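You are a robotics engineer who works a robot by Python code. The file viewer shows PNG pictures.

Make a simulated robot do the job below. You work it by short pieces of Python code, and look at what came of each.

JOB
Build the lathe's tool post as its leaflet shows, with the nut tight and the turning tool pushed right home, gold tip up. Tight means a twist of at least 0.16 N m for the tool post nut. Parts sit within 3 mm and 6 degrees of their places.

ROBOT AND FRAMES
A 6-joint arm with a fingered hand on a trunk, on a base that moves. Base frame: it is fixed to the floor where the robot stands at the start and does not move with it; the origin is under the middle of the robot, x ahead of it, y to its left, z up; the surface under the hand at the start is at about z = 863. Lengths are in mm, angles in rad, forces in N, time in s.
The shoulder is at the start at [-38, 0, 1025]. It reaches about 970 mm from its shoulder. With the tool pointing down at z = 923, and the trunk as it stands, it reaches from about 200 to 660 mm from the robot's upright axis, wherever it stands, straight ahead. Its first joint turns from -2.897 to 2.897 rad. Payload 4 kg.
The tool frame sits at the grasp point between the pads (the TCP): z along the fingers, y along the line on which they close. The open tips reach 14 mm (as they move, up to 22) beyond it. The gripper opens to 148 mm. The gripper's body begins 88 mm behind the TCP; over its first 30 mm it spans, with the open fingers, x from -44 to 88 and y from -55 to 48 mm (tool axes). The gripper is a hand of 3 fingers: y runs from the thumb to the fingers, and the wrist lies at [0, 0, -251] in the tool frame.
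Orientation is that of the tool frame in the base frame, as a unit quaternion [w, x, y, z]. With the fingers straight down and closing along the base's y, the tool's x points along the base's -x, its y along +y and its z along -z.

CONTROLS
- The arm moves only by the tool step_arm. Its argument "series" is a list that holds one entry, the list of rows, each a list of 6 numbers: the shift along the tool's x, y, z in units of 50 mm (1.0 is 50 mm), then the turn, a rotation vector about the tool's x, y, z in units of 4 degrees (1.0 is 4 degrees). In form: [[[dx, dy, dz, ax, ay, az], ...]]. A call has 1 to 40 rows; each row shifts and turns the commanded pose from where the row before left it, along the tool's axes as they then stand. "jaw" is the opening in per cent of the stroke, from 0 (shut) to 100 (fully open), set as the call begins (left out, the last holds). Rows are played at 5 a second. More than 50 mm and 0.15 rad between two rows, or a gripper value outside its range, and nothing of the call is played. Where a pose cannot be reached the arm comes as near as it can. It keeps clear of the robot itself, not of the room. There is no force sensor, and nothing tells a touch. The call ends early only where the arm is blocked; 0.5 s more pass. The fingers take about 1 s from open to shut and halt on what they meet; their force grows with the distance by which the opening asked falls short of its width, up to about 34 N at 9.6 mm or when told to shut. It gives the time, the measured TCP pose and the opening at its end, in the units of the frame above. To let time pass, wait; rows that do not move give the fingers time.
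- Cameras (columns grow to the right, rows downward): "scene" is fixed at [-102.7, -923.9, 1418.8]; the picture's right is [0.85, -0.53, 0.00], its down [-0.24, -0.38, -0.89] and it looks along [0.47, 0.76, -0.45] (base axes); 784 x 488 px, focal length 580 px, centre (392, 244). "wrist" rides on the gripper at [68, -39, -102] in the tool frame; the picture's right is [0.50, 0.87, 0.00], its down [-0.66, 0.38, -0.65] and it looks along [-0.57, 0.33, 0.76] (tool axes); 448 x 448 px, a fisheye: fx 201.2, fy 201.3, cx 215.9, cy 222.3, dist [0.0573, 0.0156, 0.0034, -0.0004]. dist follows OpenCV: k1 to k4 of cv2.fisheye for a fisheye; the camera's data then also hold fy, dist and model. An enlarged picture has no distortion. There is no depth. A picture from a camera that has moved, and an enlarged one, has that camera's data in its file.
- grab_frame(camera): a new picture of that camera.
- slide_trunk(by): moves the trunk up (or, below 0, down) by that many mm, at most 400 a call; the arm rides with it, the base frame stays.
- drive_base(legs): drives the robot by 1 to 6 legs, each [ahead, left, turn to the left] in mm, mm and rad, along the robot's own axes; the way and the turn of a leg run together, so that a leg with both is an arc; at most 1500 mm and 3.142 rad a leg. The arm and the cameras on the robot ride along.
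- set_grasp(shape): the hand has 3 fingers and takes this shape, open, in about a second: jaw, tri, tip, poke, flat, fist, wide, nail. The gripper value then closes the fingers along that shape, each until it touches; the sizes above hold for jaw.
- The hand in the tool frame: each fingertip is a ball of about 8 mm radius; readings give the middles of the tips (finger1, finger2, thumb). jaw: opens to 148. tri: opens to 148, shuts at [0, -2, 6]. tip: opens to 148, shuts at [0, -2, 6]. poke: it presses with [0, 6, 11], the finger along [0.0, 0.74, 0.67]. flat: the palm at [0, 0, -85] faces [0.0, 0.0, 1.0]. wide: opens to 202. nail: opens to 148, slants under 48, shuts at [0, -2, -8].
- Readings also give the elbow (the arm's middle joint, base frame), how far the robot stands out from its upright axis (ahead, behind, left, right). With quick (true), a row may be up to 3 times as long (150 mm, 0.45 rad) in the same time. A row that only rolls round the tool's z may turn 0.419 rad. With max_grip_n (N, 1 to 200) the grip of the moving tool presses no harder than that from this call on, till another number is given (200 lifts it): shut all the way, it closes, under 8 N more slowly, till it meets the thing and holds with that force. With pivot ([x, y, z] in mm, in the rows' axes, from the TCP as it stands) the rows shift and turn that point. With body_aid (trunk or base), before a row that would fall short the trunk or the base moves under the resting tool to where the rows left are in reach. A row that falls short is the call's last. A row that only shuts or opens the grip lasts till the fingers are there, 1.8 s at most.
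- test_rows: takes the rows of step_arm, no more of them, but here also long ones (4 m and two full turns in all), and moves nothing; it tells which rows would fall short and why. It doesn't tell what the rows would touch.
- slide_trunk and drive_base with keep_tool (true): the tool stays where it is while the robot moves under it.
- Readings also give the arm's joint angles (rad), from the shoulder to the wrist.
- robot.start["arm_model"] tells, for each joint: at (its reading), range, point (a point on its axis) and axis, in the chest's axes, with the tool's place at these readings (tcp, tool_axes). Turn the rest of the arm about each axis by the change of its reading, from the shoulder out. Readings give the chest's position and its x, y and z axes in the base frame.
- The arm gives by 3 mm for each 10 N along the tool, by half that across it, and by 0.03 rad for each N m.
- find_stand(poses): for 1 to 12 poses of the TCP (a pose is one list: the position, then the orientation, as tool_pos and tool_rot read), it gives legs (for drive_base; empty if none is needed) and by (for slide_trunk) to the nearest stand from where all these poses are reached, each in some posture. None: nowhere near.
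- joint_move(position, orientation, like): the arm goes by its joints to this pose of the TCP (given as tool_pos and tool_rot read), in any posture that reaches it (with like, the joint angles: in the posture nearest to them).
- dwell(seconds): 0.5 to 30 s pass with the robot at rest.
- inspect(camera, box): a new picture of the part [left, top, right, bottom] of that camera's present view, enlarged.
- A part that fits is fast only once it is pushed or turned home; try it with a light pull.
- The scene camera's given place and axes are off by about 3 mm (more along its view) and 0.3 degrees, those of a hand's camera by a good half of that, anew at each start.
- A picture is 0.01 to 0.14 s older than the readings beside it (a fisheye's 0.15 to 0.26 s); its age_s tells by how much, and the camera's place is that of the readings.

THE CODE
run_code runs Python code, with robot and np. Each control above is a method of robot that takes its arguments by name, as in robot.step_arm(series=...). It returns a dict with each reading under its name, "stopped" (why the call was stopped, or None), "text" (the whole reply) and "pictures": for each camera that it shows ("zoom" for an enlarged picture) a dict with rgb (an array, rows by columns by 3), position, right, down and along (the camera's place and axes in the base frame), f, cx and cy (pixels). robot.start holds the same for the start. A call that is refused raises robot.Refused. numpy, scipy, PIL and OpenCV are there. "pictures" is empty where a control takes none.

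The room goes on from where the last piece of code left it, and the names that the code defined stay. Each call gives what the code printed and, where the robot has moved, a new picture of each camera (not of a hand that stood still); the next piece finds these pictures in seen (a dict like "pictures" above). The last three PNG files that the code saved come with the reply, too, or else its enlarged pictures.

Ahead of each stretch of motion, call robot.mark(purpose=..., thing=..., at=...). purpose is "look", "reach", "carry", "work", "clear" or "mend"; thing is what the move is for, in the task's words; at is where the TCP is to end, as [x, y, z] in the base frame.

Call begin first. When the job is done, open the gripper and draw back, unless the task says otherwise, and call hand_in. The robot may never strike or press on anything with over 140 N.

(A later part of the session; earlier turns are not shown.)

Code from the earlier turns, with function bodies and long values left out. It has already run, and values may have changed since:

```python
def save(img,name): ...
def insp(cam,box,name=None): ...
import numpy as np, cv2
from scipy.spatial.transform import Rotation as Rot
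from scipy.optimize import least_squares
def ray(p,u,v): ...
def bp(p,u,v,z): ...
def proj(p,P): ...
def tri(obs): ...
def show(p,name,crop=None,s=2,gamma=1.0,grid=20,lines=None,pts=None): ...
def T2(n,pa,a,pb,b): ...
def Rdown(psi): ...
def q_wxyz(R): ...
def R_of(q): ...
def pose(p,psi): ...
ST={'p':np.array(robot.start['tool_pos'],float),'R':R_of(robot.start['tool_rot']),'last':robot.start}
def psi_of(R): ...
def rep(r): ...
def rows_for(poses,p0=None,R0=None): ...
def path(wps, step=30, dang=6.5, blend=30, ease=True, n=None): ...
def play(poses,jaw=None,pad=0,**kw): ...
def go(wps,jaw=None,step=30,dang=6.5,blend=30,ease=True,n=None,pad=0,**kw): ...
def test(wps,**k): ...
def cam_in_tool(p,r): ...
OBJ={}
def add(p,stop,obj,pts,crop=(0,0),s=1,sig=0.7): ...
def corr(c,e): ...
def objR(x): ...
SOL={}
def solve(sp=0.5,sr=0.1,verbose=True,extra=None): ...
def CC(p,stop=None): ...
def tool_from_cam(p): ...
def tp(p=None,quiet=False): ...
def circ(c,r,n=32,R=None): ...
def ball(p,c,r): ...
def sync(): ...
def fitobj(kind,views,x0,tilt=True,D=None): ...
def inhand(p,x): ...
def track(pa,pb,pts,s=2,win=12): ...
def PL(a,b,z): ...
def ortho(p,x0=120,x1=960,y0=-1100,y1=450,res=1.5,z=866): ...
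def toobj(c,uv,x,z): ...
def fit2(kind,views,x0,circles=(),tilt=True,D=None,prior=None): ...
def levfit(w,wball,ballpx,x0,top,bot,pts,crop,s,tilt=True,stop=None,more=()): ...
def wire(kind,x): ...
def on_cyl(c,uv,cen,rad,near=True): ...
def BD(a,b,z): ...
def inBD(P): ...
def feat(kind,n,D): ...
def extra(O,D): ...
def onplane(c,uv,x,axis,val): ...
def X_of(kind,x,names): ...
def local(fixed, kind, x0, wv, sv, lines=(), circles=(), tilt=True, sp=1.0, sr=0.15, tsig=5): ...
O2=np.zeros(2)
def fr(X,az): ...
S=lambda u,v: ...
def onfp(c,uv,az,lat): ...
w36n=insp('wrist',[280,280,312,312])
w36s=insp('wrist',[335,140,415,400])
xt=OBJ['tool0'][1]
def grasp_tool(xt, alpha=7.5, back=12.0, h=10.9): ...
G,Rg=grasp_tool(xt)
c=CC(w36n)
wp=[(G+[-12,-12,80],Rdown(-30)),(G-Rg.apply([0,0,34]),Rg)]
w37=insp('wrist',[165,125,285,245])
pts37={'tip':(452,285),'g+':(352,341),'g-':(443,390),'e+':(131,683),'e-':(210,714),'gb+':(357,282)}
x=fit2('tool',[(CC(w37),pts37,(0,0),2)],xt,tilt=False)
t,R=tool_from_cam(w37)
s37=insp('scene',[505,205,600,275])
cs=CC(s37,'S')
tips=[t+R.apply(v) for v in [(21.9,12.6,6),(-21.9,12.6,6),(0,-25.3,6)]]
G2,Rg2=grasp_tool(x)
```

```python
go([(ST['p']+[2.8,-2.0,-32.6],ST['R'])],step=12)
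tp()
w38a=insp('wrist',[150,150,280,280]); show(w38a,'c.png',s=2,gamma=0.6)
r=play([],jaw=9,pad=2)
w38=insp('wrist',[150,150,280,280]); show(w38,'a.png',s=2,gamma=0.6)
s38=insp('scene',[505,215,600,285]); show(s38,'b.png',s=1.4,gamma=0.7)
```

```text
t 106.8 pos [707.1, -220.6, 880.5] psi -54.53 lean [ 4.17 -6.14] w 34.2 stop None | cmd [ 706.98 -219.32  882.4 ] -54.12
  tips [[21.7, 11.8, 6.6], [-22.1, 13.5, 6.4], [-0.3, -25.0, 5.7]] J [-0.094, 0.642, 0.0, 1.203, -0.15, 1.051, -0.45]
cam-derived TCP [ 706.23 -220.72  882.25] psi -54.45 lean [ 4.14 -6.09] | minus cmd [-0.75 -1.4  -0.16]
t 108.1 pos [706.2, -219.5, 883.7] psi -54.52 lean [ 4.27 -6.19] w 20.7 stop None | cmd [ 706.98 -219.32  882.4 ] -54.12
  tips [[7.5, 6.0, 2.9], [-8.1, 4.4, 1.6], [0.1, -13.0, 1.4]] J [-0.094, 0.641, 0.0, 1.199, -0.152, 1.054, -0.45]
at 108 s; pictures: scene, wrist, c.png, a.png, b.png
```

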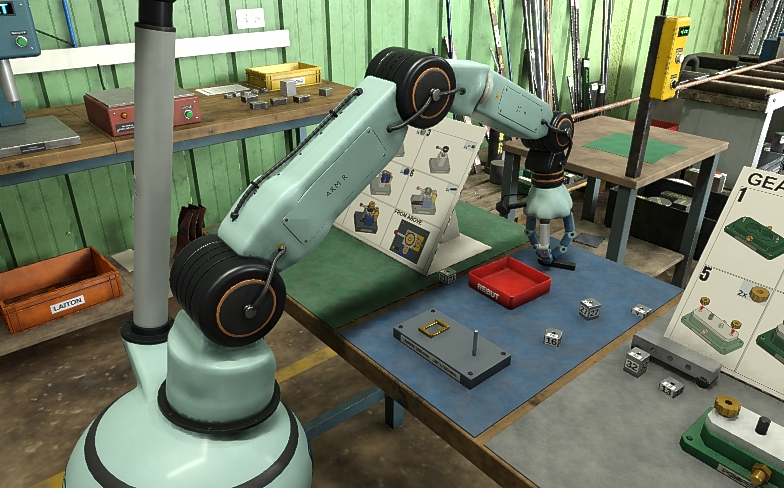

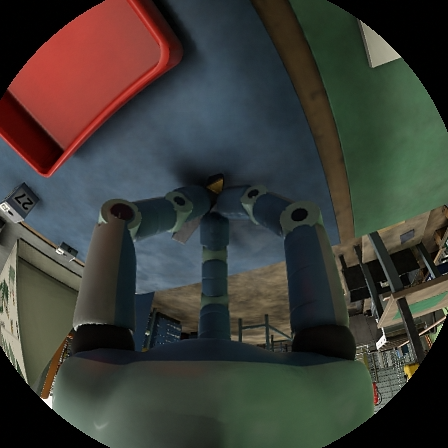

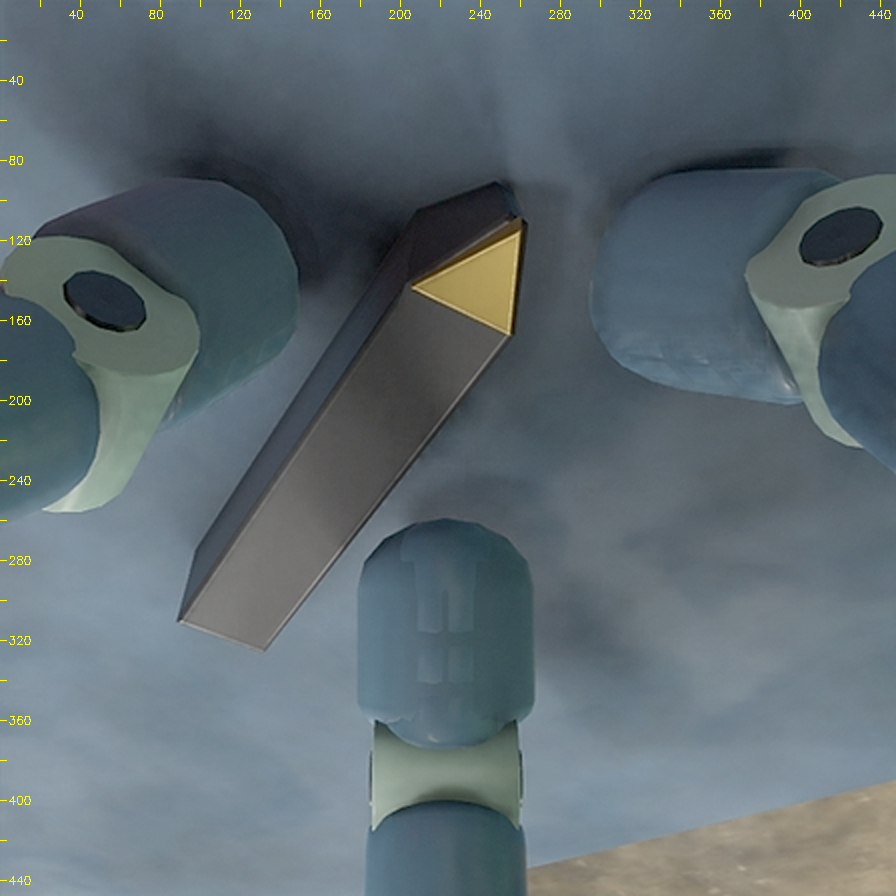

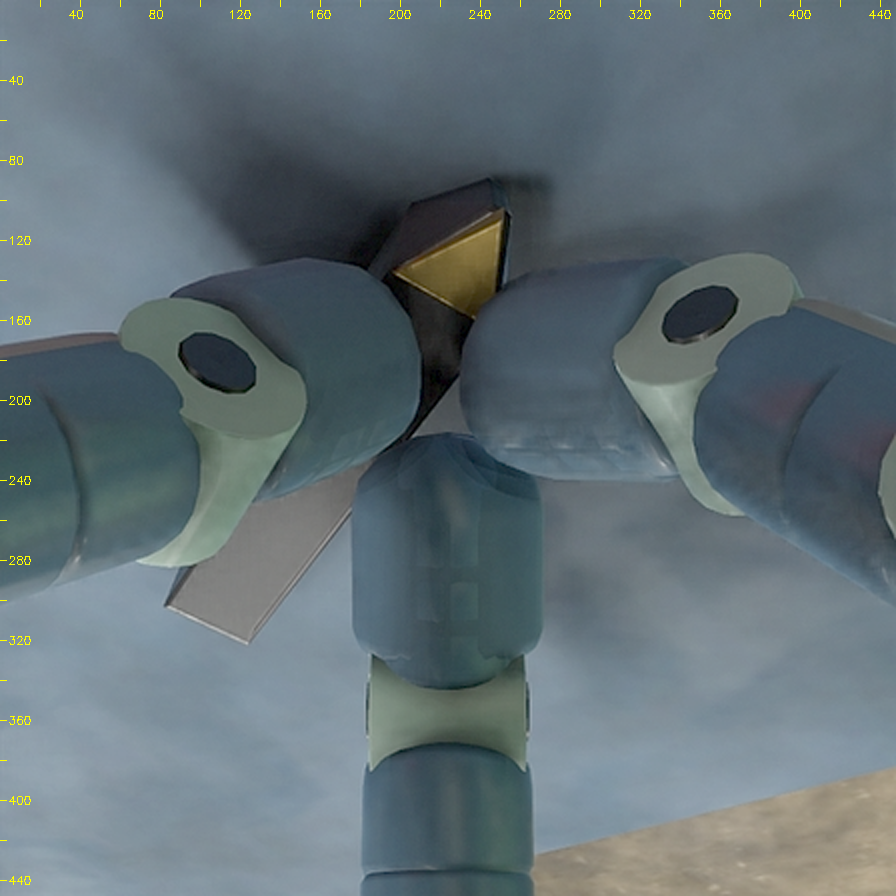

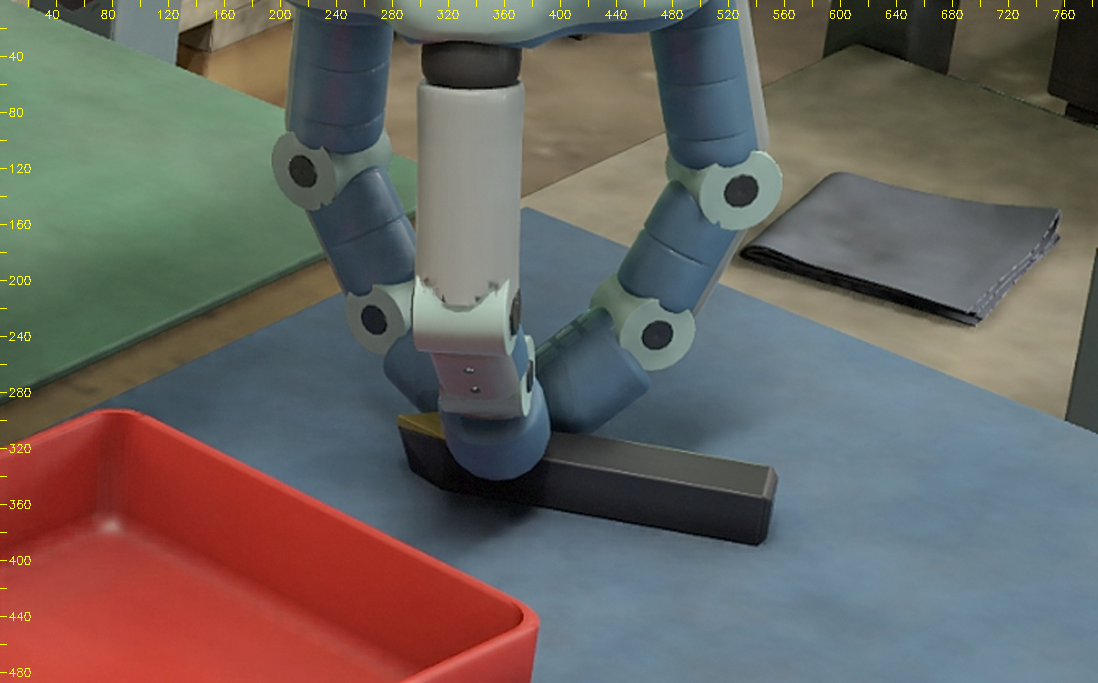

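```python
robot.mark(purpose='mend',thing='turning tool, grip lower on the shank',at=[708,-222,878.5])
Rv=Rdown(-54.3); c0=ST['p']+ST['R'].apply([0,0,6]); 
pv=c0+objR(xt).apply([-2,0,0])+[0,0,6.5]
r=play([(ST['p'].copy(),ST['R'])]+path([(pv,Rv)],dang=4,ease=False),jaw=24)
t,R=tp()
w39=insp('wrist',[150,150,280,280]); show(w39,'a.png',s=2,gamma=0.6)
s39=insp('scene',[505,215,600,285]); show(s39,'b.png',s=1.4,gamma=0.7)
```

```text
t 109.7 pos [709.1, -221.3, 882.0] psi -54.51 lean [-0.16 -0.31] w 35.6 stop None | cmd [ 708.61 -221.58  882.95] -54.30
  tips [[21.9, 13.2, 5.9], [-21.5, 12.3, 6.5], [0.6, -26.0, 6.3]] J [-0.047, 0.7, 0.0, 1.08, -0.014, 1.176, -0.56]
cam-derived TCP [ 708.16 -221.07  881.21] psi -54.51 lean [-0.21 -0.31] | minus cmd [-0.45  0.5  -1.74]
at 110 s; pictures: scene, wrist, a.png, b.png
```

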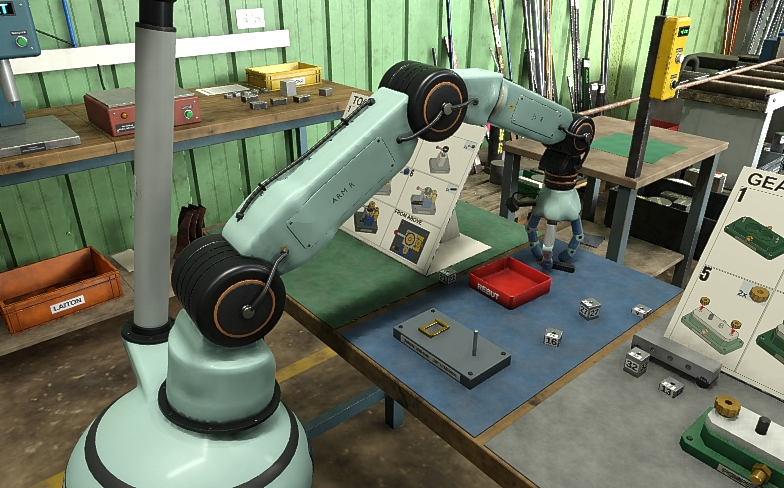

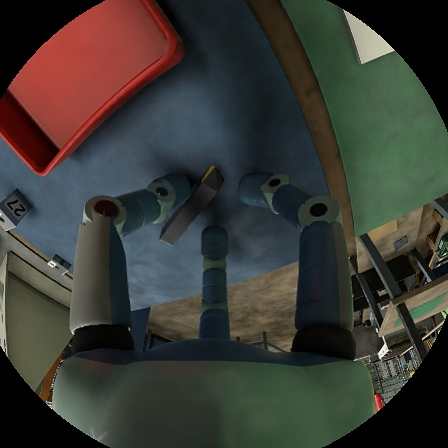

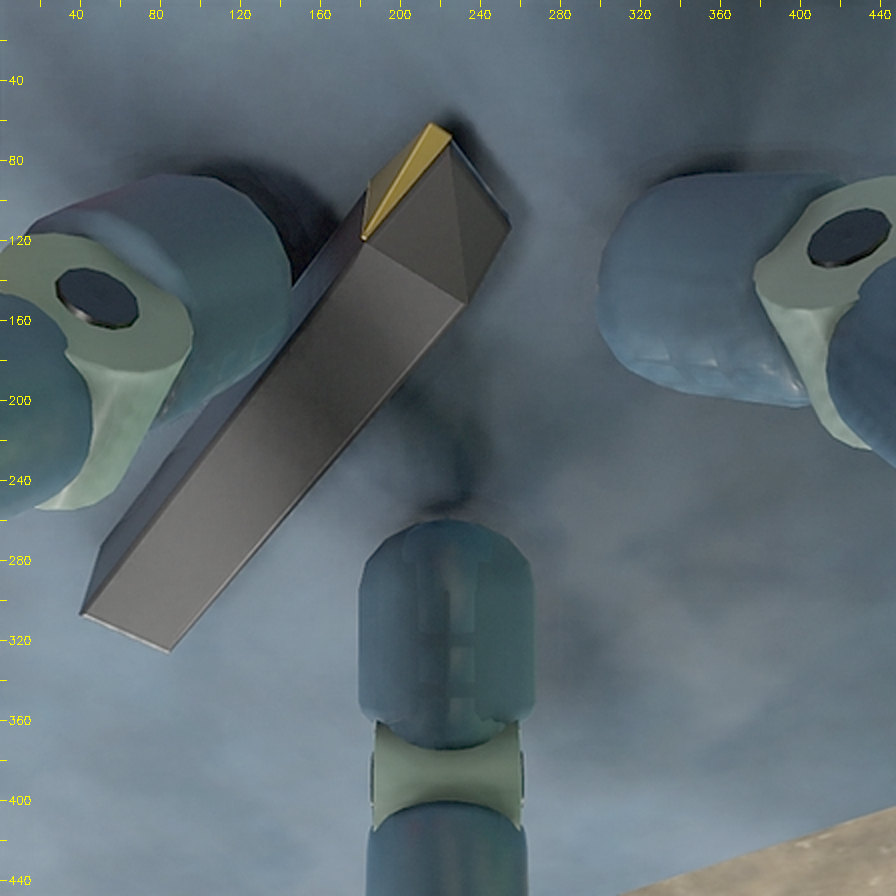

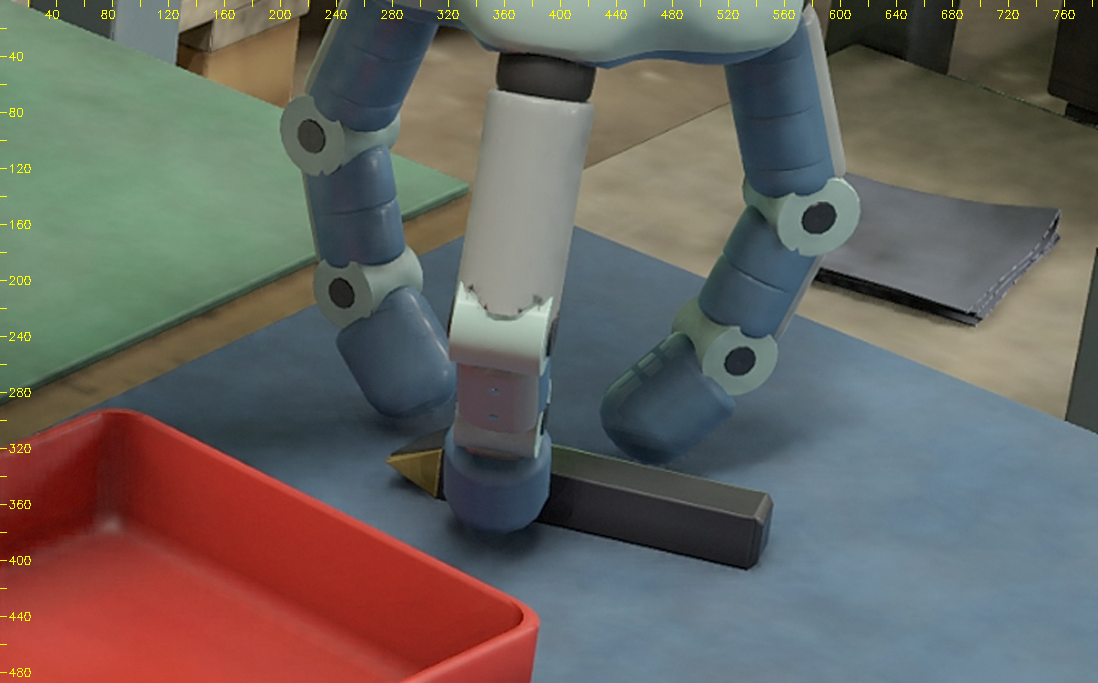

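```python
D=SOL['D']; tw,thh,tb=D['tw'],D['th'],D['tb']
# lying on its side: frame x to the tip, +y the gold side, origin under the shoulder
side={(0,5.9,11.7):(364,241),(0,-5.9,11.7):(465,303),(-tb,5.9,11.7):(81,613),(-tb,-5.9,11.7):(171,652),(-tb,5.9,0):(100,546),(11,5.9,5.85):(431,123)}
sides={(11,5.9,5.85):(388,461),(-tb,5.9,11.7):(755,518),(-tb,-5.9,11.7):(768,493),(-tb,5.9,0):(748,569)}
xs,cm=local([],'tool',[693,-216,864.5,123],[(w39,side,O2,2)],[(s39,sides,O2,1.4)],tilt=False)
t,R=tool_from_cam(w39); 
xw=fit2('tool',[(CC(w39),side,(0,0),2)],xs,tilt=False)
c0=CC(w39); c1=cm(w39); dt=c1['position']-c0['position']; print('hand truly at',t+dt)
for v in [(21.9,12.8,6),(-21.9,12.8,6),(0,-25.6,6)]: print(objR(xs).inv().apply(t+dt+R.apply(v)-xs[:3]),objR(xw).inv().apply(t+R.apply(v)-xw[:3]))
```

```text
cam corr [ 0.22  1.14 -0.3  -0.15  0.01 -0.03] obj [ 694.71 -217.39  863.62  119.83] sd [0.71 0.59 0.49 0.17] rms 0.62 max 1.5
fit [ 693.88 -217.29  862.19  119.74] rms 0.53 max 1.2
hand truly at [ 708.85 -221.14  882.18]
[ 12.75 -20.94  12.44] [ 12.69 -21.03  12.89]
[-30.84 -25.26  12.53] [-30.89 -25.42  12.99]
[-12.83  15.11  12.72] [-12.95  14.98  13.18]
at 110 s; pictures: none, as the robot has not moved
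```

```python
def hand_check(wp,uvs,sp,suv,az=30,lats=(-7.9,-9.4)):
    global t,R
    t,R=tool_from_cam(wp[0]); e=np.array([np.cos(np.radians(az)),np.sin(np.radians(az))]); out=[]
    for w,uv,su,lat in zip(wp,uvs,suv,lats):
        q=onfp(CC(w),uv,az,lat); X=t+R.apply([q[0]*e[0]-q[1]*e[1],q[0]*e[1]+q[1]*e[0],q[2]])
        o,d=ray(CC(sp,'S'),*su); v=X-o; miss=(o+d*(v@d))-X
        print('joint',q,'scene ray lies off by',miss); out.append(miss)
    return out
w39j=insp('wrist',[295,185,345,235]); show(w39j,'a.png',s=2)
hand_check([w39],[(849/2,236/2)],s39,[(342/1.4,293/1.4)],lats=(-7.9,))
cs=CC(s39,'S')
for z in (863,864,865): print(z,objR(xs).inv().apply(bp(cs,748/1.4,569/1.4,z)-xs[:3]))
```

```text
joint [42.49 -7.9  -9.98] scene ray lies off by [ 1.24 -0.91  0.6 ]
863 [-62.54   4.6   -0.62]
864 [-62.81   6.47   0.38]
865 [-63.09   8.34   1.38]
at 110 s; pictures: a.png
```

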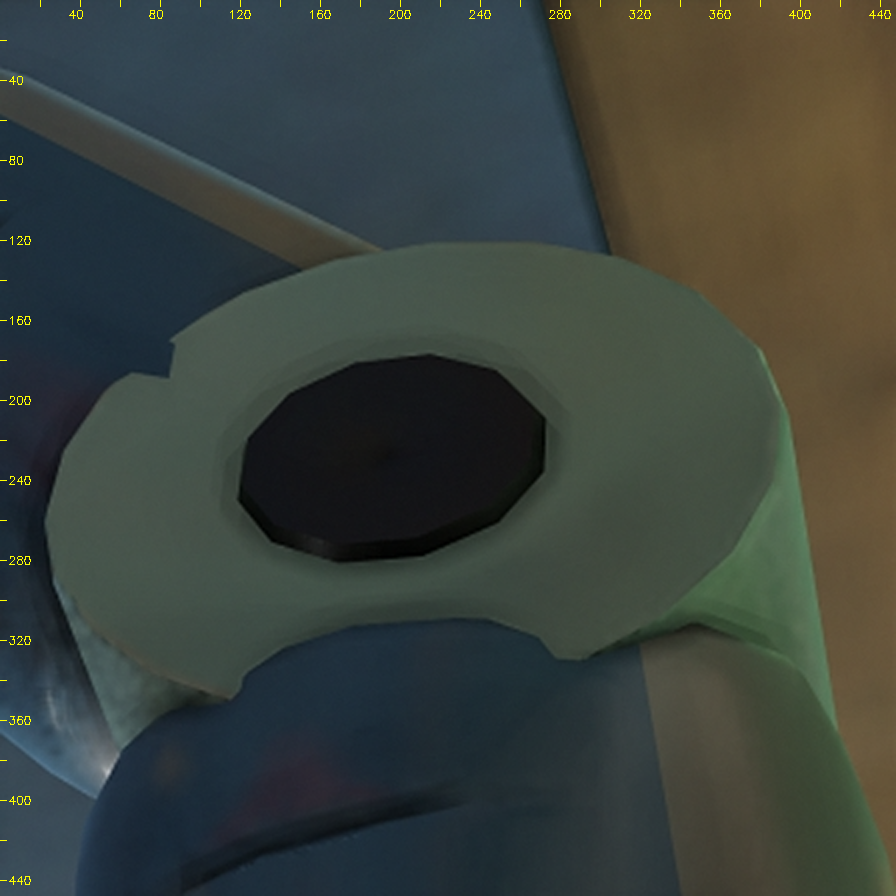

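```python
robot.mark(purpose='mend',thing='turning tool, tip it back gold side up',at=[730,-228,893])
Rs=objR(xs); Rn=Rot.from_euler('z',-5.0,degrees=True)*ST['R']; tv=np.array([0,-25.6,6.])
th0=ST['p']+ST['R'].apply(tv)      # commanded thumb place <-> (-12.9,15.05,12.6) in the bar's frame
def thumb_at(x,u,z): return th0+Rs.apply(np.array([x,-u-5.9,z])-[-12.9,15.05,12.6])-Rn.apply(tv)
ps=[(0.5*(thumb_at(-27,-22.5,10.5)+ST['p']),Rot.from_euler('z',-2.5,degrees=True)*ST['R']),(thumb_at(-27,-22,9.6),Rn),(thumb_at(-27,-20,9.4),Rn)]
for a_ in (33,41,49,57,65,73,81,88): ps.append((thumb_at(-27,-21.2*np.cos(np.radians(a_)),21.2*np.sin(np.radians(a_))),Rn))
ps.append((thumb_at(-25,-2.5,25),Rn))
r=play(ps)
t,R=tp()
w40=insp('wrist',[150,140,280,270]); show(w40,'a.png',s=2,gamma=0.6)
s40=insp('scene',[505,215,600,285]); show(s40,'b.png',s=1.4,gamma=0.7)
```

```text
t 112.4 pos [733.8, -225.1, 893.1] psi -59.85 lean [-0.04  0.16] w 35.6 stop None | cmd [ 731.86 -224.77  895.35] -59.30
  tips [[21.9, 13.2, 5.9], [-21.5, 12.3, 6.5], [0.6, -26.0, 6.3]] J [-0.037, 0.775, 0.0, 0.901, -0.005, 1.278, -0.483]
cam-derived TCP [ 732.52 -225.29  893.92] psi -59.78 lean [0.09 0.14] | minus cmd [ 0.66 -0.53 -1.43]
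at 112 s; pictures: scene, wrist, a.png, b.png
```

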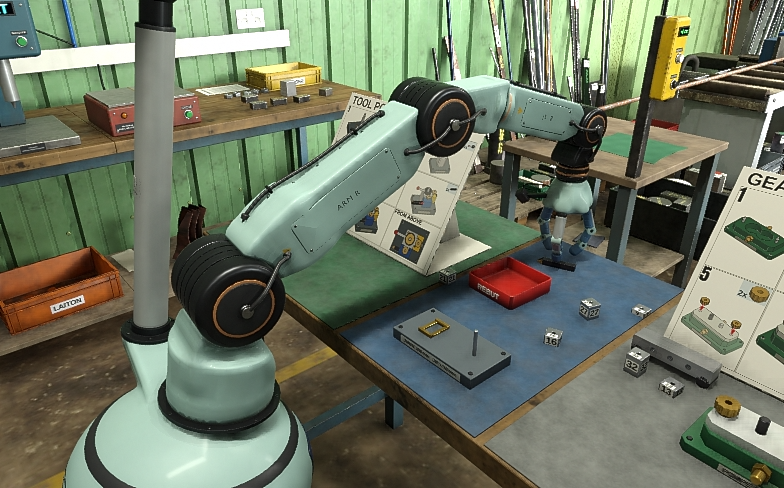

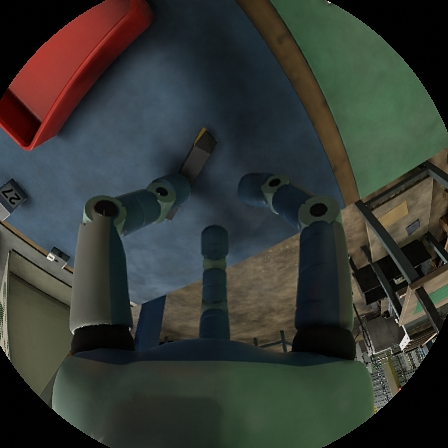

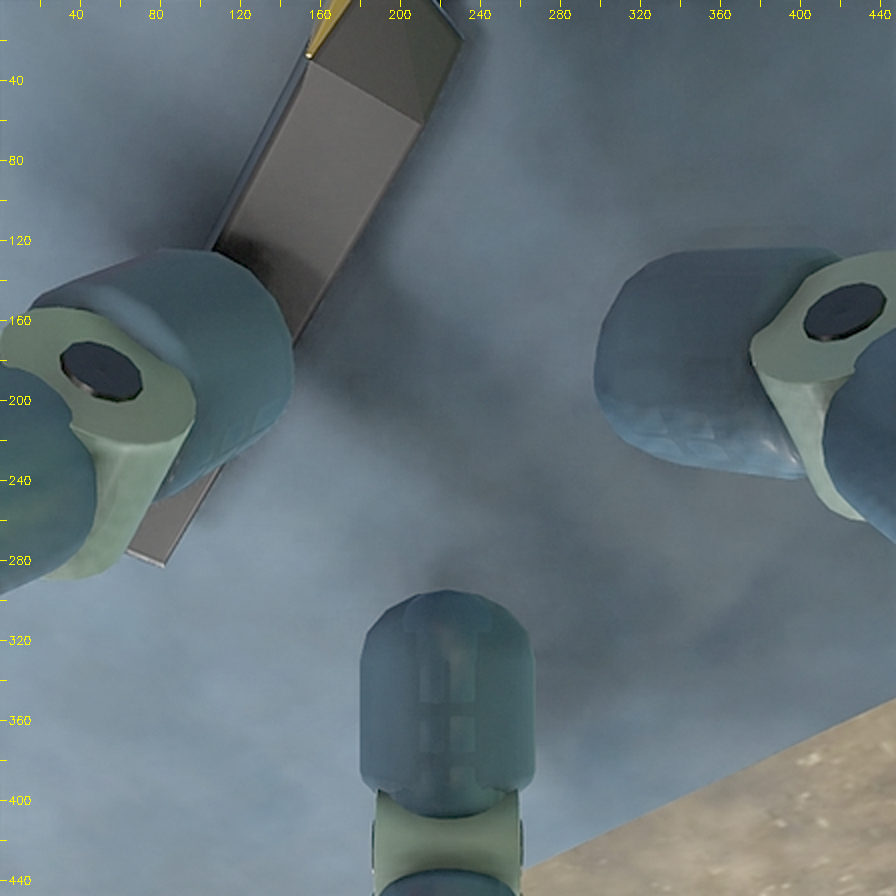

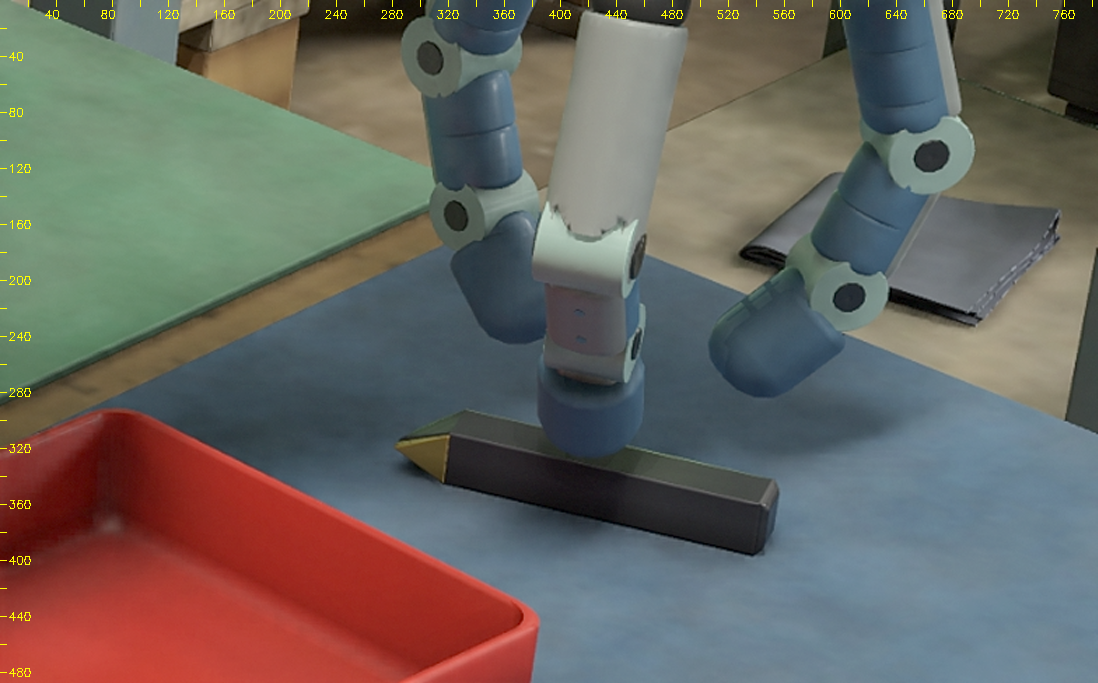

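```python
w40b=insp('wrist',[150,115,270,235]); show(w40b,'a.png',s=2,gamma=0.6)
side={(0,5.9,11.7):(310,59),(0,-5.9,11.7):(423,125),(-tb,-5.9,11.7):(166,566)}
sides={(11,5.9,5.85):(394,448),(0,5.9,11.7):(449,435),(0,-5.9,11.7):(466,410),(0,5.9,0):(444,484),(-tb,5.9,11.7):(759,503),(-tb,-5.9,11.7):(773,479),(-tb,5.9,0):(752,555)}
xs,cm=local([],'tool',[698,-214,864.5,120],[(w40,side,O2,2)],[(s40,sides,O2,1.4)],tilt=False)
t,R=tool_from_cam(w40); dt=cm(w40)['position']-CC(w40)['position']; print('hand truly at',t+dt)
hand_check([w40],[(845/2,311/2)],s40,[(456/1.4,216/1.4)],lats=(-7.9,))
for v in [(21.9,12.8,6),(-21.9,12.8,6),(0,-25.6,6)]: print(objR(xs).inv().apply(t+dt+R.apply(v)-xs[:3]))
```

```text
cam corr [-0.92 -0.03  2.76  0.04  0.02 -0.04] obj [ 698.91 -214.67  864.42  119.64] sd [0.81 0.68 0.55 0.17] rms 0.82 max 2.8
hand truly at [ 733.61 -226.97  891.81]
joint [ 42.48  -7.9  -10.11] scene ray lies off by [ 0.59 -0.88 -0.31]
[ -5.82 -36.67  21.45]
[-49.61 -37.12  21.39]
[-28.1    1.5   21.32]
at 112 s; pictures: a.png
```

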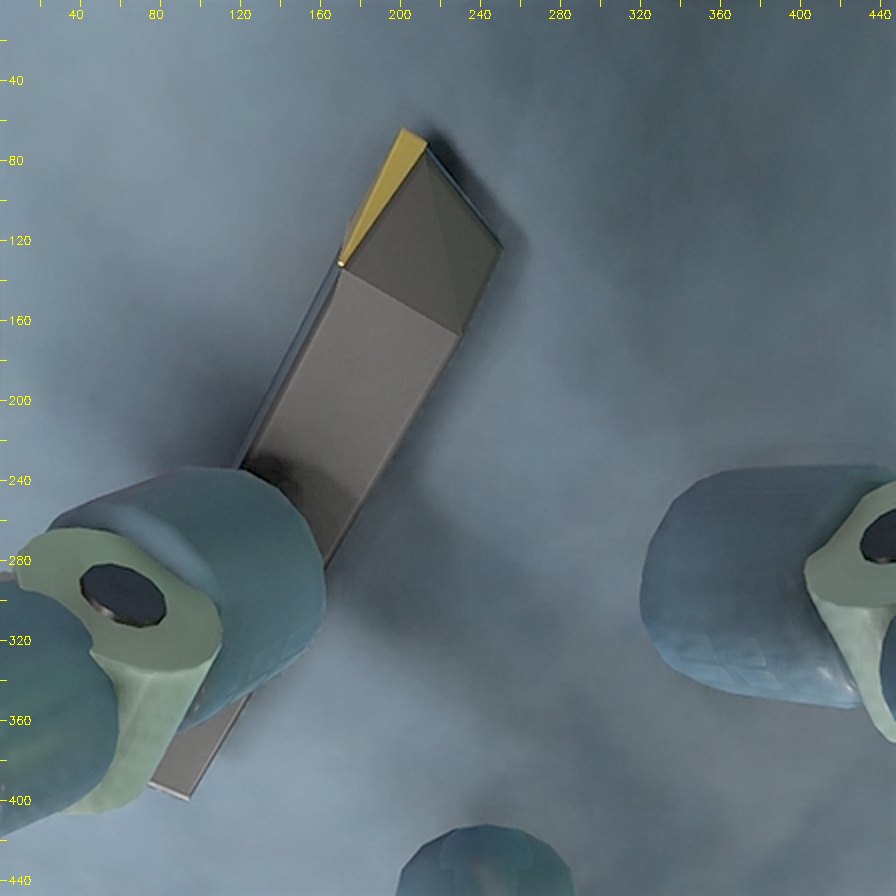

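```python
def tf(q,az):
    e=np.array([np.cos(np.radians(az)),np.sin(np.radians(az))]); return np.array([q[0]*e[0]-q[1]*e[1],q[0]*e[1]+q[1]*e[0],q[2]])
t,R=tool_from_cam(w40)
qd=onfp(CC(w40),(845/2,311/2),30,-7.9)
w40j=insp('wrist',[295,185,345,235]); qm=onfp(CC(w40j),(392/2,453/2),30,-9.4); print(qd,qm)
JT=np.array([tf(qd,30),tf(qm,30),tf(qd*[1,-1,1],150),tf(qm*[1,-1,1],150)])
def jointfit(wv,sp,spts,suv,x0,kind='tool',tilt=False):
    t,R=tool_from_cam(wv[0][0]); cs=CC(sp,'S')
    def res(z):
        out=[z[:3]/1.0,z[3:6]/0.15]; dR=Rot.from_rotvec(np.radians(z[3:6])); x=z[6:]
        for w,pts in wv:
            c=CC(w); c['position']=t+z[:3]+dR.apply(c['position']-t)
            for k in('right','down','along'): c[k]=dR.apply(c[k])
            out.append((proj(c,X_of(kind,x,pts))-np.array(list(pts.values()))/2).ravel()/0.8)
        out.append((proj(cs,X_of(kind,x,spts))-np.array(list(spts.values()))/1.4).ravel()/0.8)
        out.append((proj(cs,t+z[:3]+(dR*R).apply(JT[:len(suv)]))-np.array(suv)/1.4).ravel()/1.5)
        return np.concatenate(out)
    s=least_squares(res,np.r_[np.zeros(6),x0],loss='soft_l1',f_scale=2); z=s.x; print(z,'rms %.2f'%np.sqrt(np.mean(res(z)**2)))
    tt=t+z[:3]; RR=Rot.from_rotvec(np.radians(z[3:6]))*R
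    for v in [(21.9,12.8,6),(-21.9,12.8,6),(0,-25.6,6)]: print(objR(z[6:]).inv().apply(tt+RR.apply(v)-z[6:9]))
    return z[6:],tt,RR
side={(0,5.9,11.7):(342,268),(0,-5.9,11.7):(461,336),(-tb,-5.9,11.7):(190,795),(11,6.1,5.85):(403,128)}
xs,tt,RR=jointfit([(w40b,side)],s40,sides,[(456,216),(430,58),(849,297),(931,156)],xs)
print('earlier stop:')
side39={(0,5.9,11.7):(364,241),(0,-5.9,11.7):(465,303),(-tb,5.9,11.7):(82,610),(-tb,-5.9,11.7):(173,649),(-tb,5.9,0):(100,546),(11,6.1,5.85):(431,123)}
_=jointfit([(w39,side39)],s39,{(11,5.9,5.85):(388,461),(-tb,5.9,11.7):(755,518),(-tb,-5.9,11.7):(768,493),(-tb,5.9,0):(748,569)},[(342,293),(311,136),(740,360),(818,217)],xs)
```

```text
[ 42.48  -7.9  -10.11] [ 54.11  -9.4  -42.79]
[   0.93   -0.8    -0.67    0.01   -0.02    0.17  699.17 -214.39  864.25  119.56] rms 0.93
[ -5.   -36.54  23.05]
[-48.8  -37.18  23.01]
[-27.46   1.53  22.91]
earlier stop:
[   1.62    0.01    0.33   -0.26   -0.11    0.01  695.18 -217.02  863.19  119.82] rms 1.08
[ 12.24 -21.18  12.1 ]
[-31.34 -25.52  12.41]
[-13.35  14.86  12.53]
at 112 s; pictures: 280_zoom.png
```

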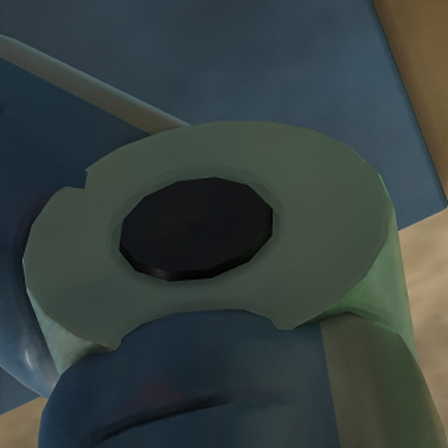

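```python
Rs=objR(xs); p0=ST['p'].copy(); Rn=ST['R']
def pair_at(u,z,x=-29): return p0+Rs.apply(np.array([x,-u-5.9,z])-[-26.9,-36.9,23.6])
ps=[(pair_at(*a_),Rn) for a_ in [(22,24),(10,24),(3,23.5),(2.5,20.5),(2.6,18.2),(4.5,17.5),(7.5,16.4),(10.5,14.9),(13.5,13.0),(16.5,11.8),(19,11.8)]]
r=play(ps)
t,R=tp()
w41=insp('wrist',[140,125,280,265]); show(w41,'a.png',s=2,gamma=0.6)
s41=insp('scene',[505,215,600,285]); show(s41,'b.png',s=1.4,gamma=0.7)
```

```text
t 114.9 pos [723.5, -232.4, 882.2] psi -59.84 lean [-0.2   0.11] w 35.0 stop None | cmd [ 722.46 -232.51  883.55] -59.30
  tips [[23.1, 12.9, 6.2], [-21.5, 12.3, 6.5], [0.6, -26.0, 6.3]] J [-0.024, 0.742, 0.0, 0.997, -0.003, 1.215, -0.494]
cam-derived TCP [ 722.32 -233.88  882.16] psi -59.77 lean [-0.02  0.03] | minus cmd [-0.14 -1.36 -1.4 ]
at 115 s; pictures: scene, wrist, a.png, b.png
```

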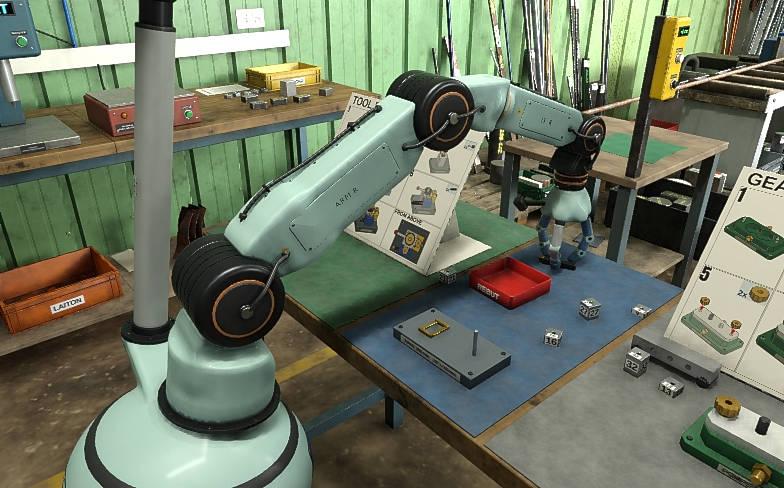

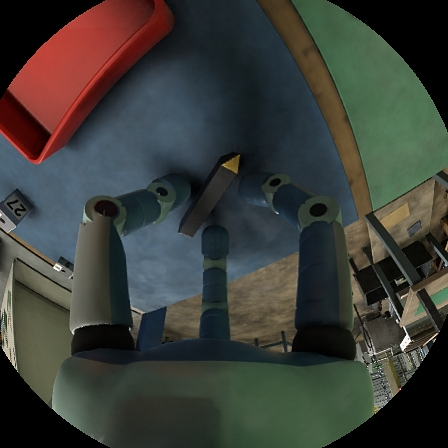

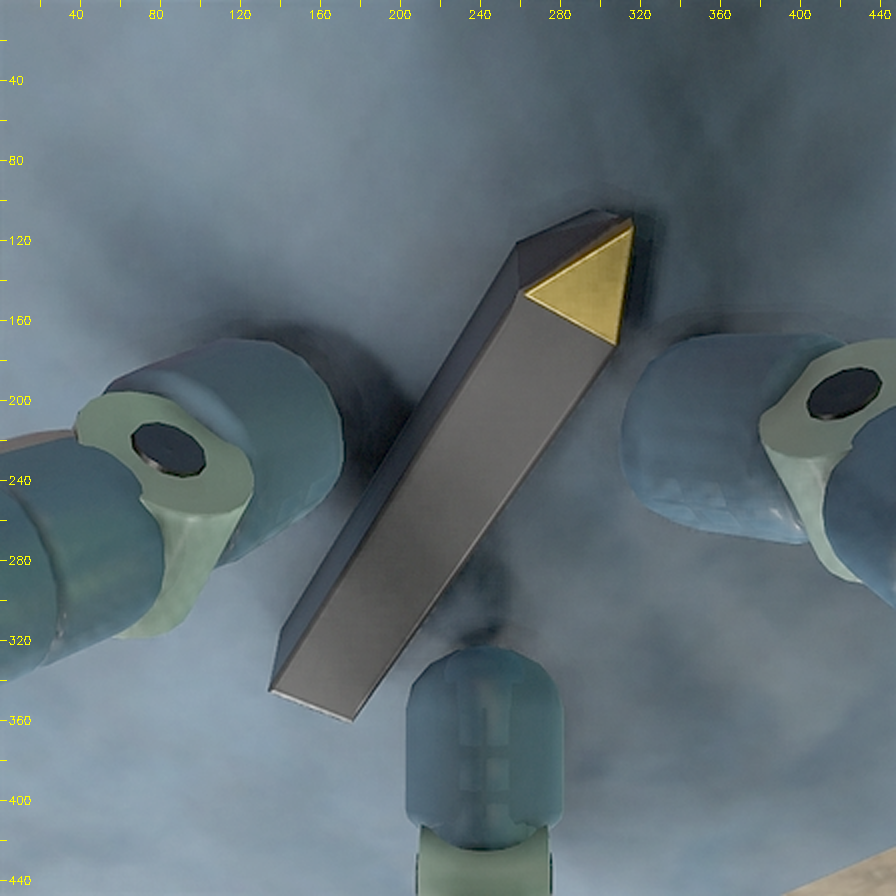

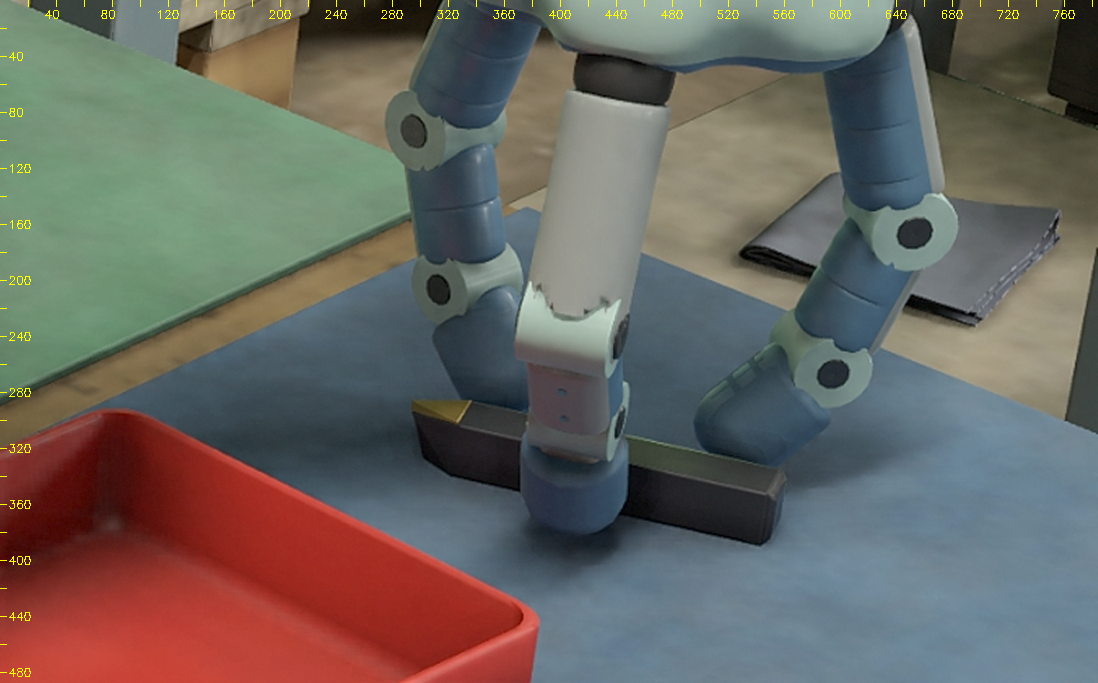

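```python
pts41={'tip':(632,228),'g+':(523,293),'g-':(617,347),'e+':(270,688),'e-':(355,718),'gb+':(516,243)}
sp41={'tip':(412,401),'g+':(459,423),'g-':(472,401),'gb+':(455,476),'e+':(768,496),'e-':(781,468),'eb+':(761,545)}
xt,tt,RR=jointfit([(w41,pts41)],s41,sp41,[(438,290),(413,131),(832,374),(914,233)],[704,-211,864,119])
print(tt,ST['p'],psi_of(RR))
```

```text
[   0.42    0.18    0.26   -0.06   -0.08    0.01  704.07 -211.96  863.64  120.15] rms 1.28
[ -6.26 -18.    12.76]
[-50.06 -18.07  12.81]
[-28.22  20.37  12.76]
[ 722.74 -233.7   882.42] [ 722.46 -232.51  883.55] -59.76029881322239
at 115 s; pictures: none, as the robot has not moved
```

```python
robot.mark(purpose='reach',thing='turning tool',at=[715.3,-222.2,878])
Rs=objR(xt); p0=ST['p'].copy(); Rn=ST['R']
play([(p0+Rs.apply(v),Rn) for v in ([5,0.2,-0.8],[11,0.4,-2.4],[13.7,0.5,-4.6])])
tp()
r=play([],jaw=5,pad=2,max_grip_n=10)
w42=insp('wrist',[150,150,280,280]); show(w42,'a.png',s=2,gamma=0.6)
s42=insp('scene',[505,215,600,285]); show(s42,'b.png',s=1.4,gamma=0.7)
```

```text
t 116.0 pos [715.2, -221.9, 878.8] psi -59.84 lean [0. 0.] w 35.0 stop None | cmd [ 715.14 -220.92  878.95] -59.30
  tips [[23.1, 12.9, 6.2], [-21.5, 12.3, 6.5], [0.6, -26.0, 6.3]] J [-0.044, 0.723, 0.0, 1.047, -0.009, 1.182, -0.475]
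cam-derived TCP [ 716.7  -222.84  878.72] psi -59.73 lean [0.18 0.14] | minus cmd [ 1.55 -1.93 -0.23]
t 116.9 pos [714.8, -222.1, 878.4] psi -59.84 lean [-0.2   0.11] w 16.3 stop None | cmd [ 715.14 -220.92  878.95] -59.30
  tips [[7.8, 7.6, 4.1], [-9.4, 8.0, 3.1], [-0.4, -14.5, 5.7]] J [-0.044, 0.724, 0.0, 1.045, -0.007, 1.185, -0.475]
at 117 s; pictures: scene, wrist, a.png, b.png
```

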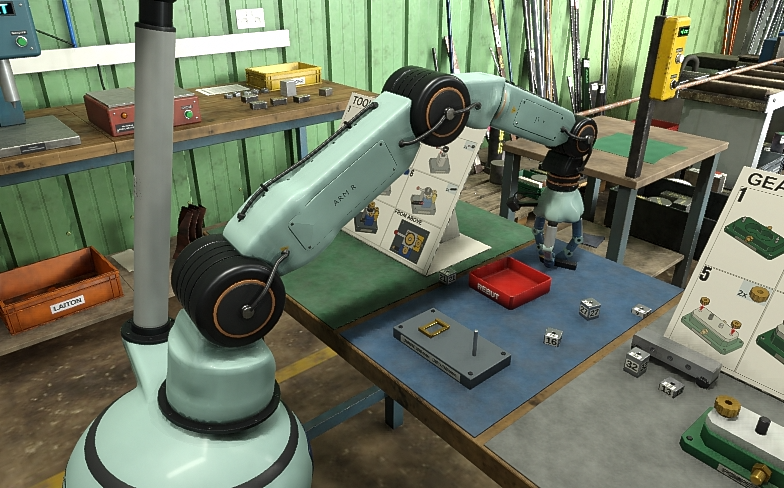

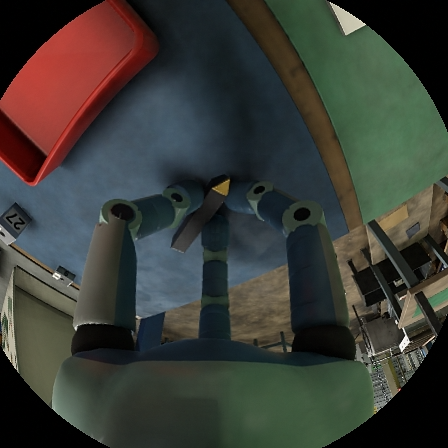

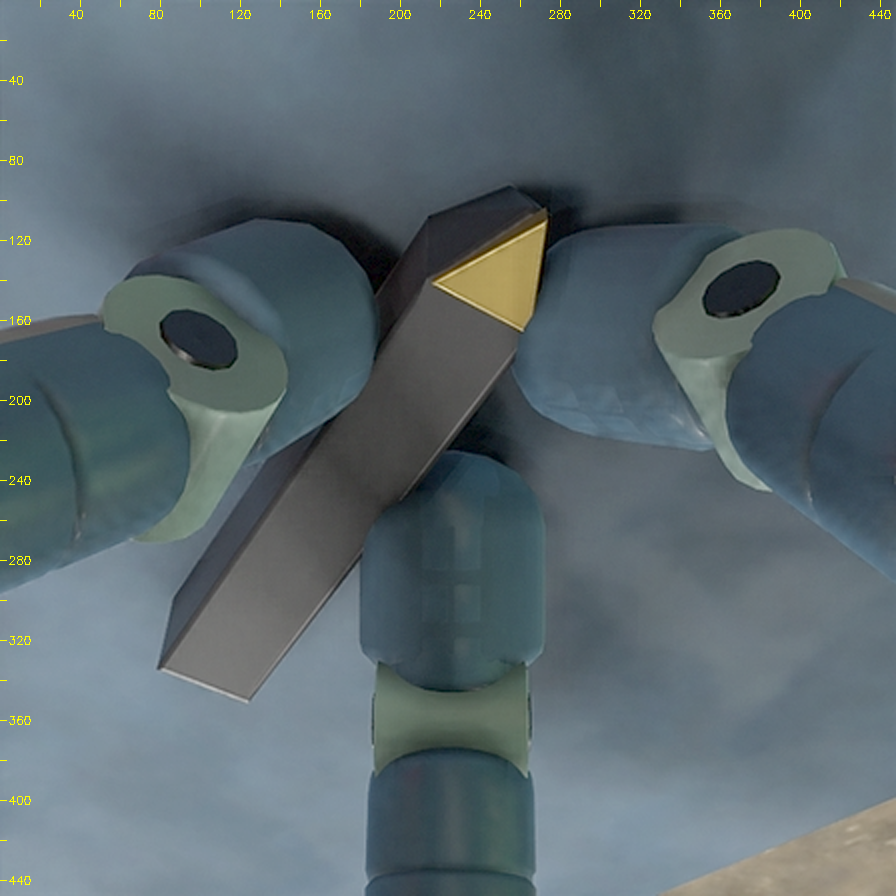

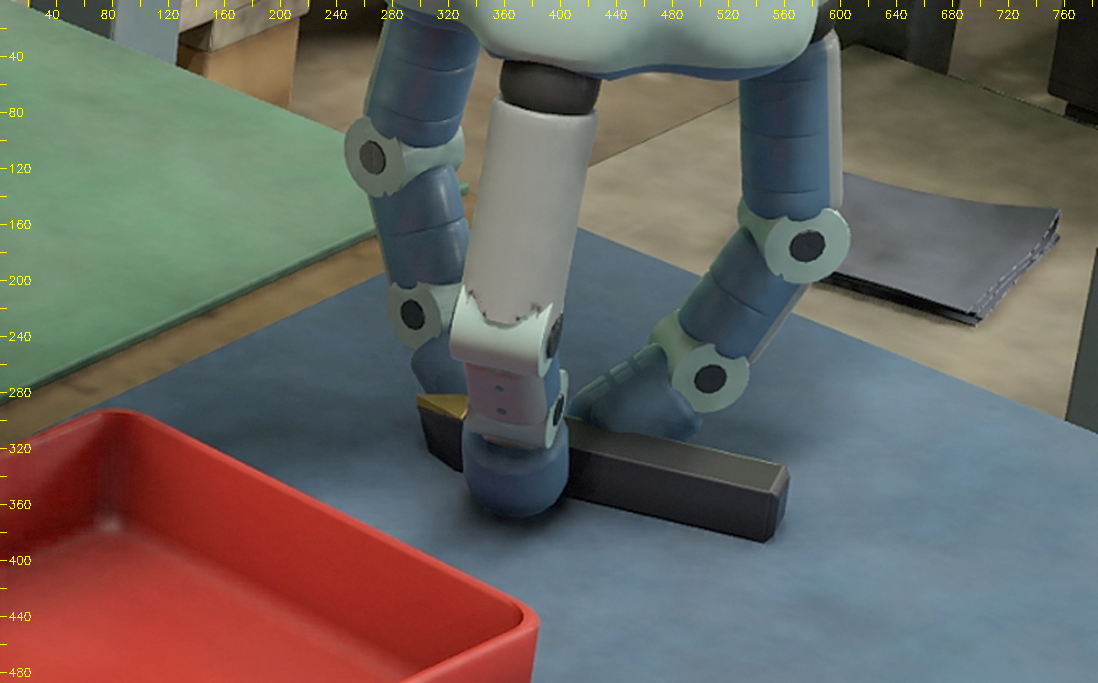

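```python
robot.mark(purpose='carry',thing='turning tool to the square hole of the blue holder',at=[259,231,922])
r=play([(ST['p']+[0,0,z],ST['R']) for z in (3,8,14,20)])
t,R=tp()
w43=insp('wrist',[150,150,280,280]); show(w43,'a.png',s=2,gamma=0.6)
s43=insp('scene',[505,205,600,275]); show(s43,'b.png',s=1.4,gamma=0.7)
```

```text
t 118.2 pos [715.5, -221.4, 898.8] psi -59.85 lean [-0.04  0.16] w 14.8 stop None | cmd [ 715.14 -220.92  898.95] -59.30
  tips [[8.2, 7.1, 4.1], [-9.1, 5.4, 3.2], [-0.3, -15.9, 6.5]] J [-0.044, 0.703, 0.0, 1.026, -0.007, 1.223, -0.475]
cam-derived TCP [ 715.85 -222.95  899.03] psi -59.79 lean [0.01 0.11] | minus cmd [ 0.71 -2.04  0.08]
at 118 s; pictures: scene, wrist, a.png, b.png
```

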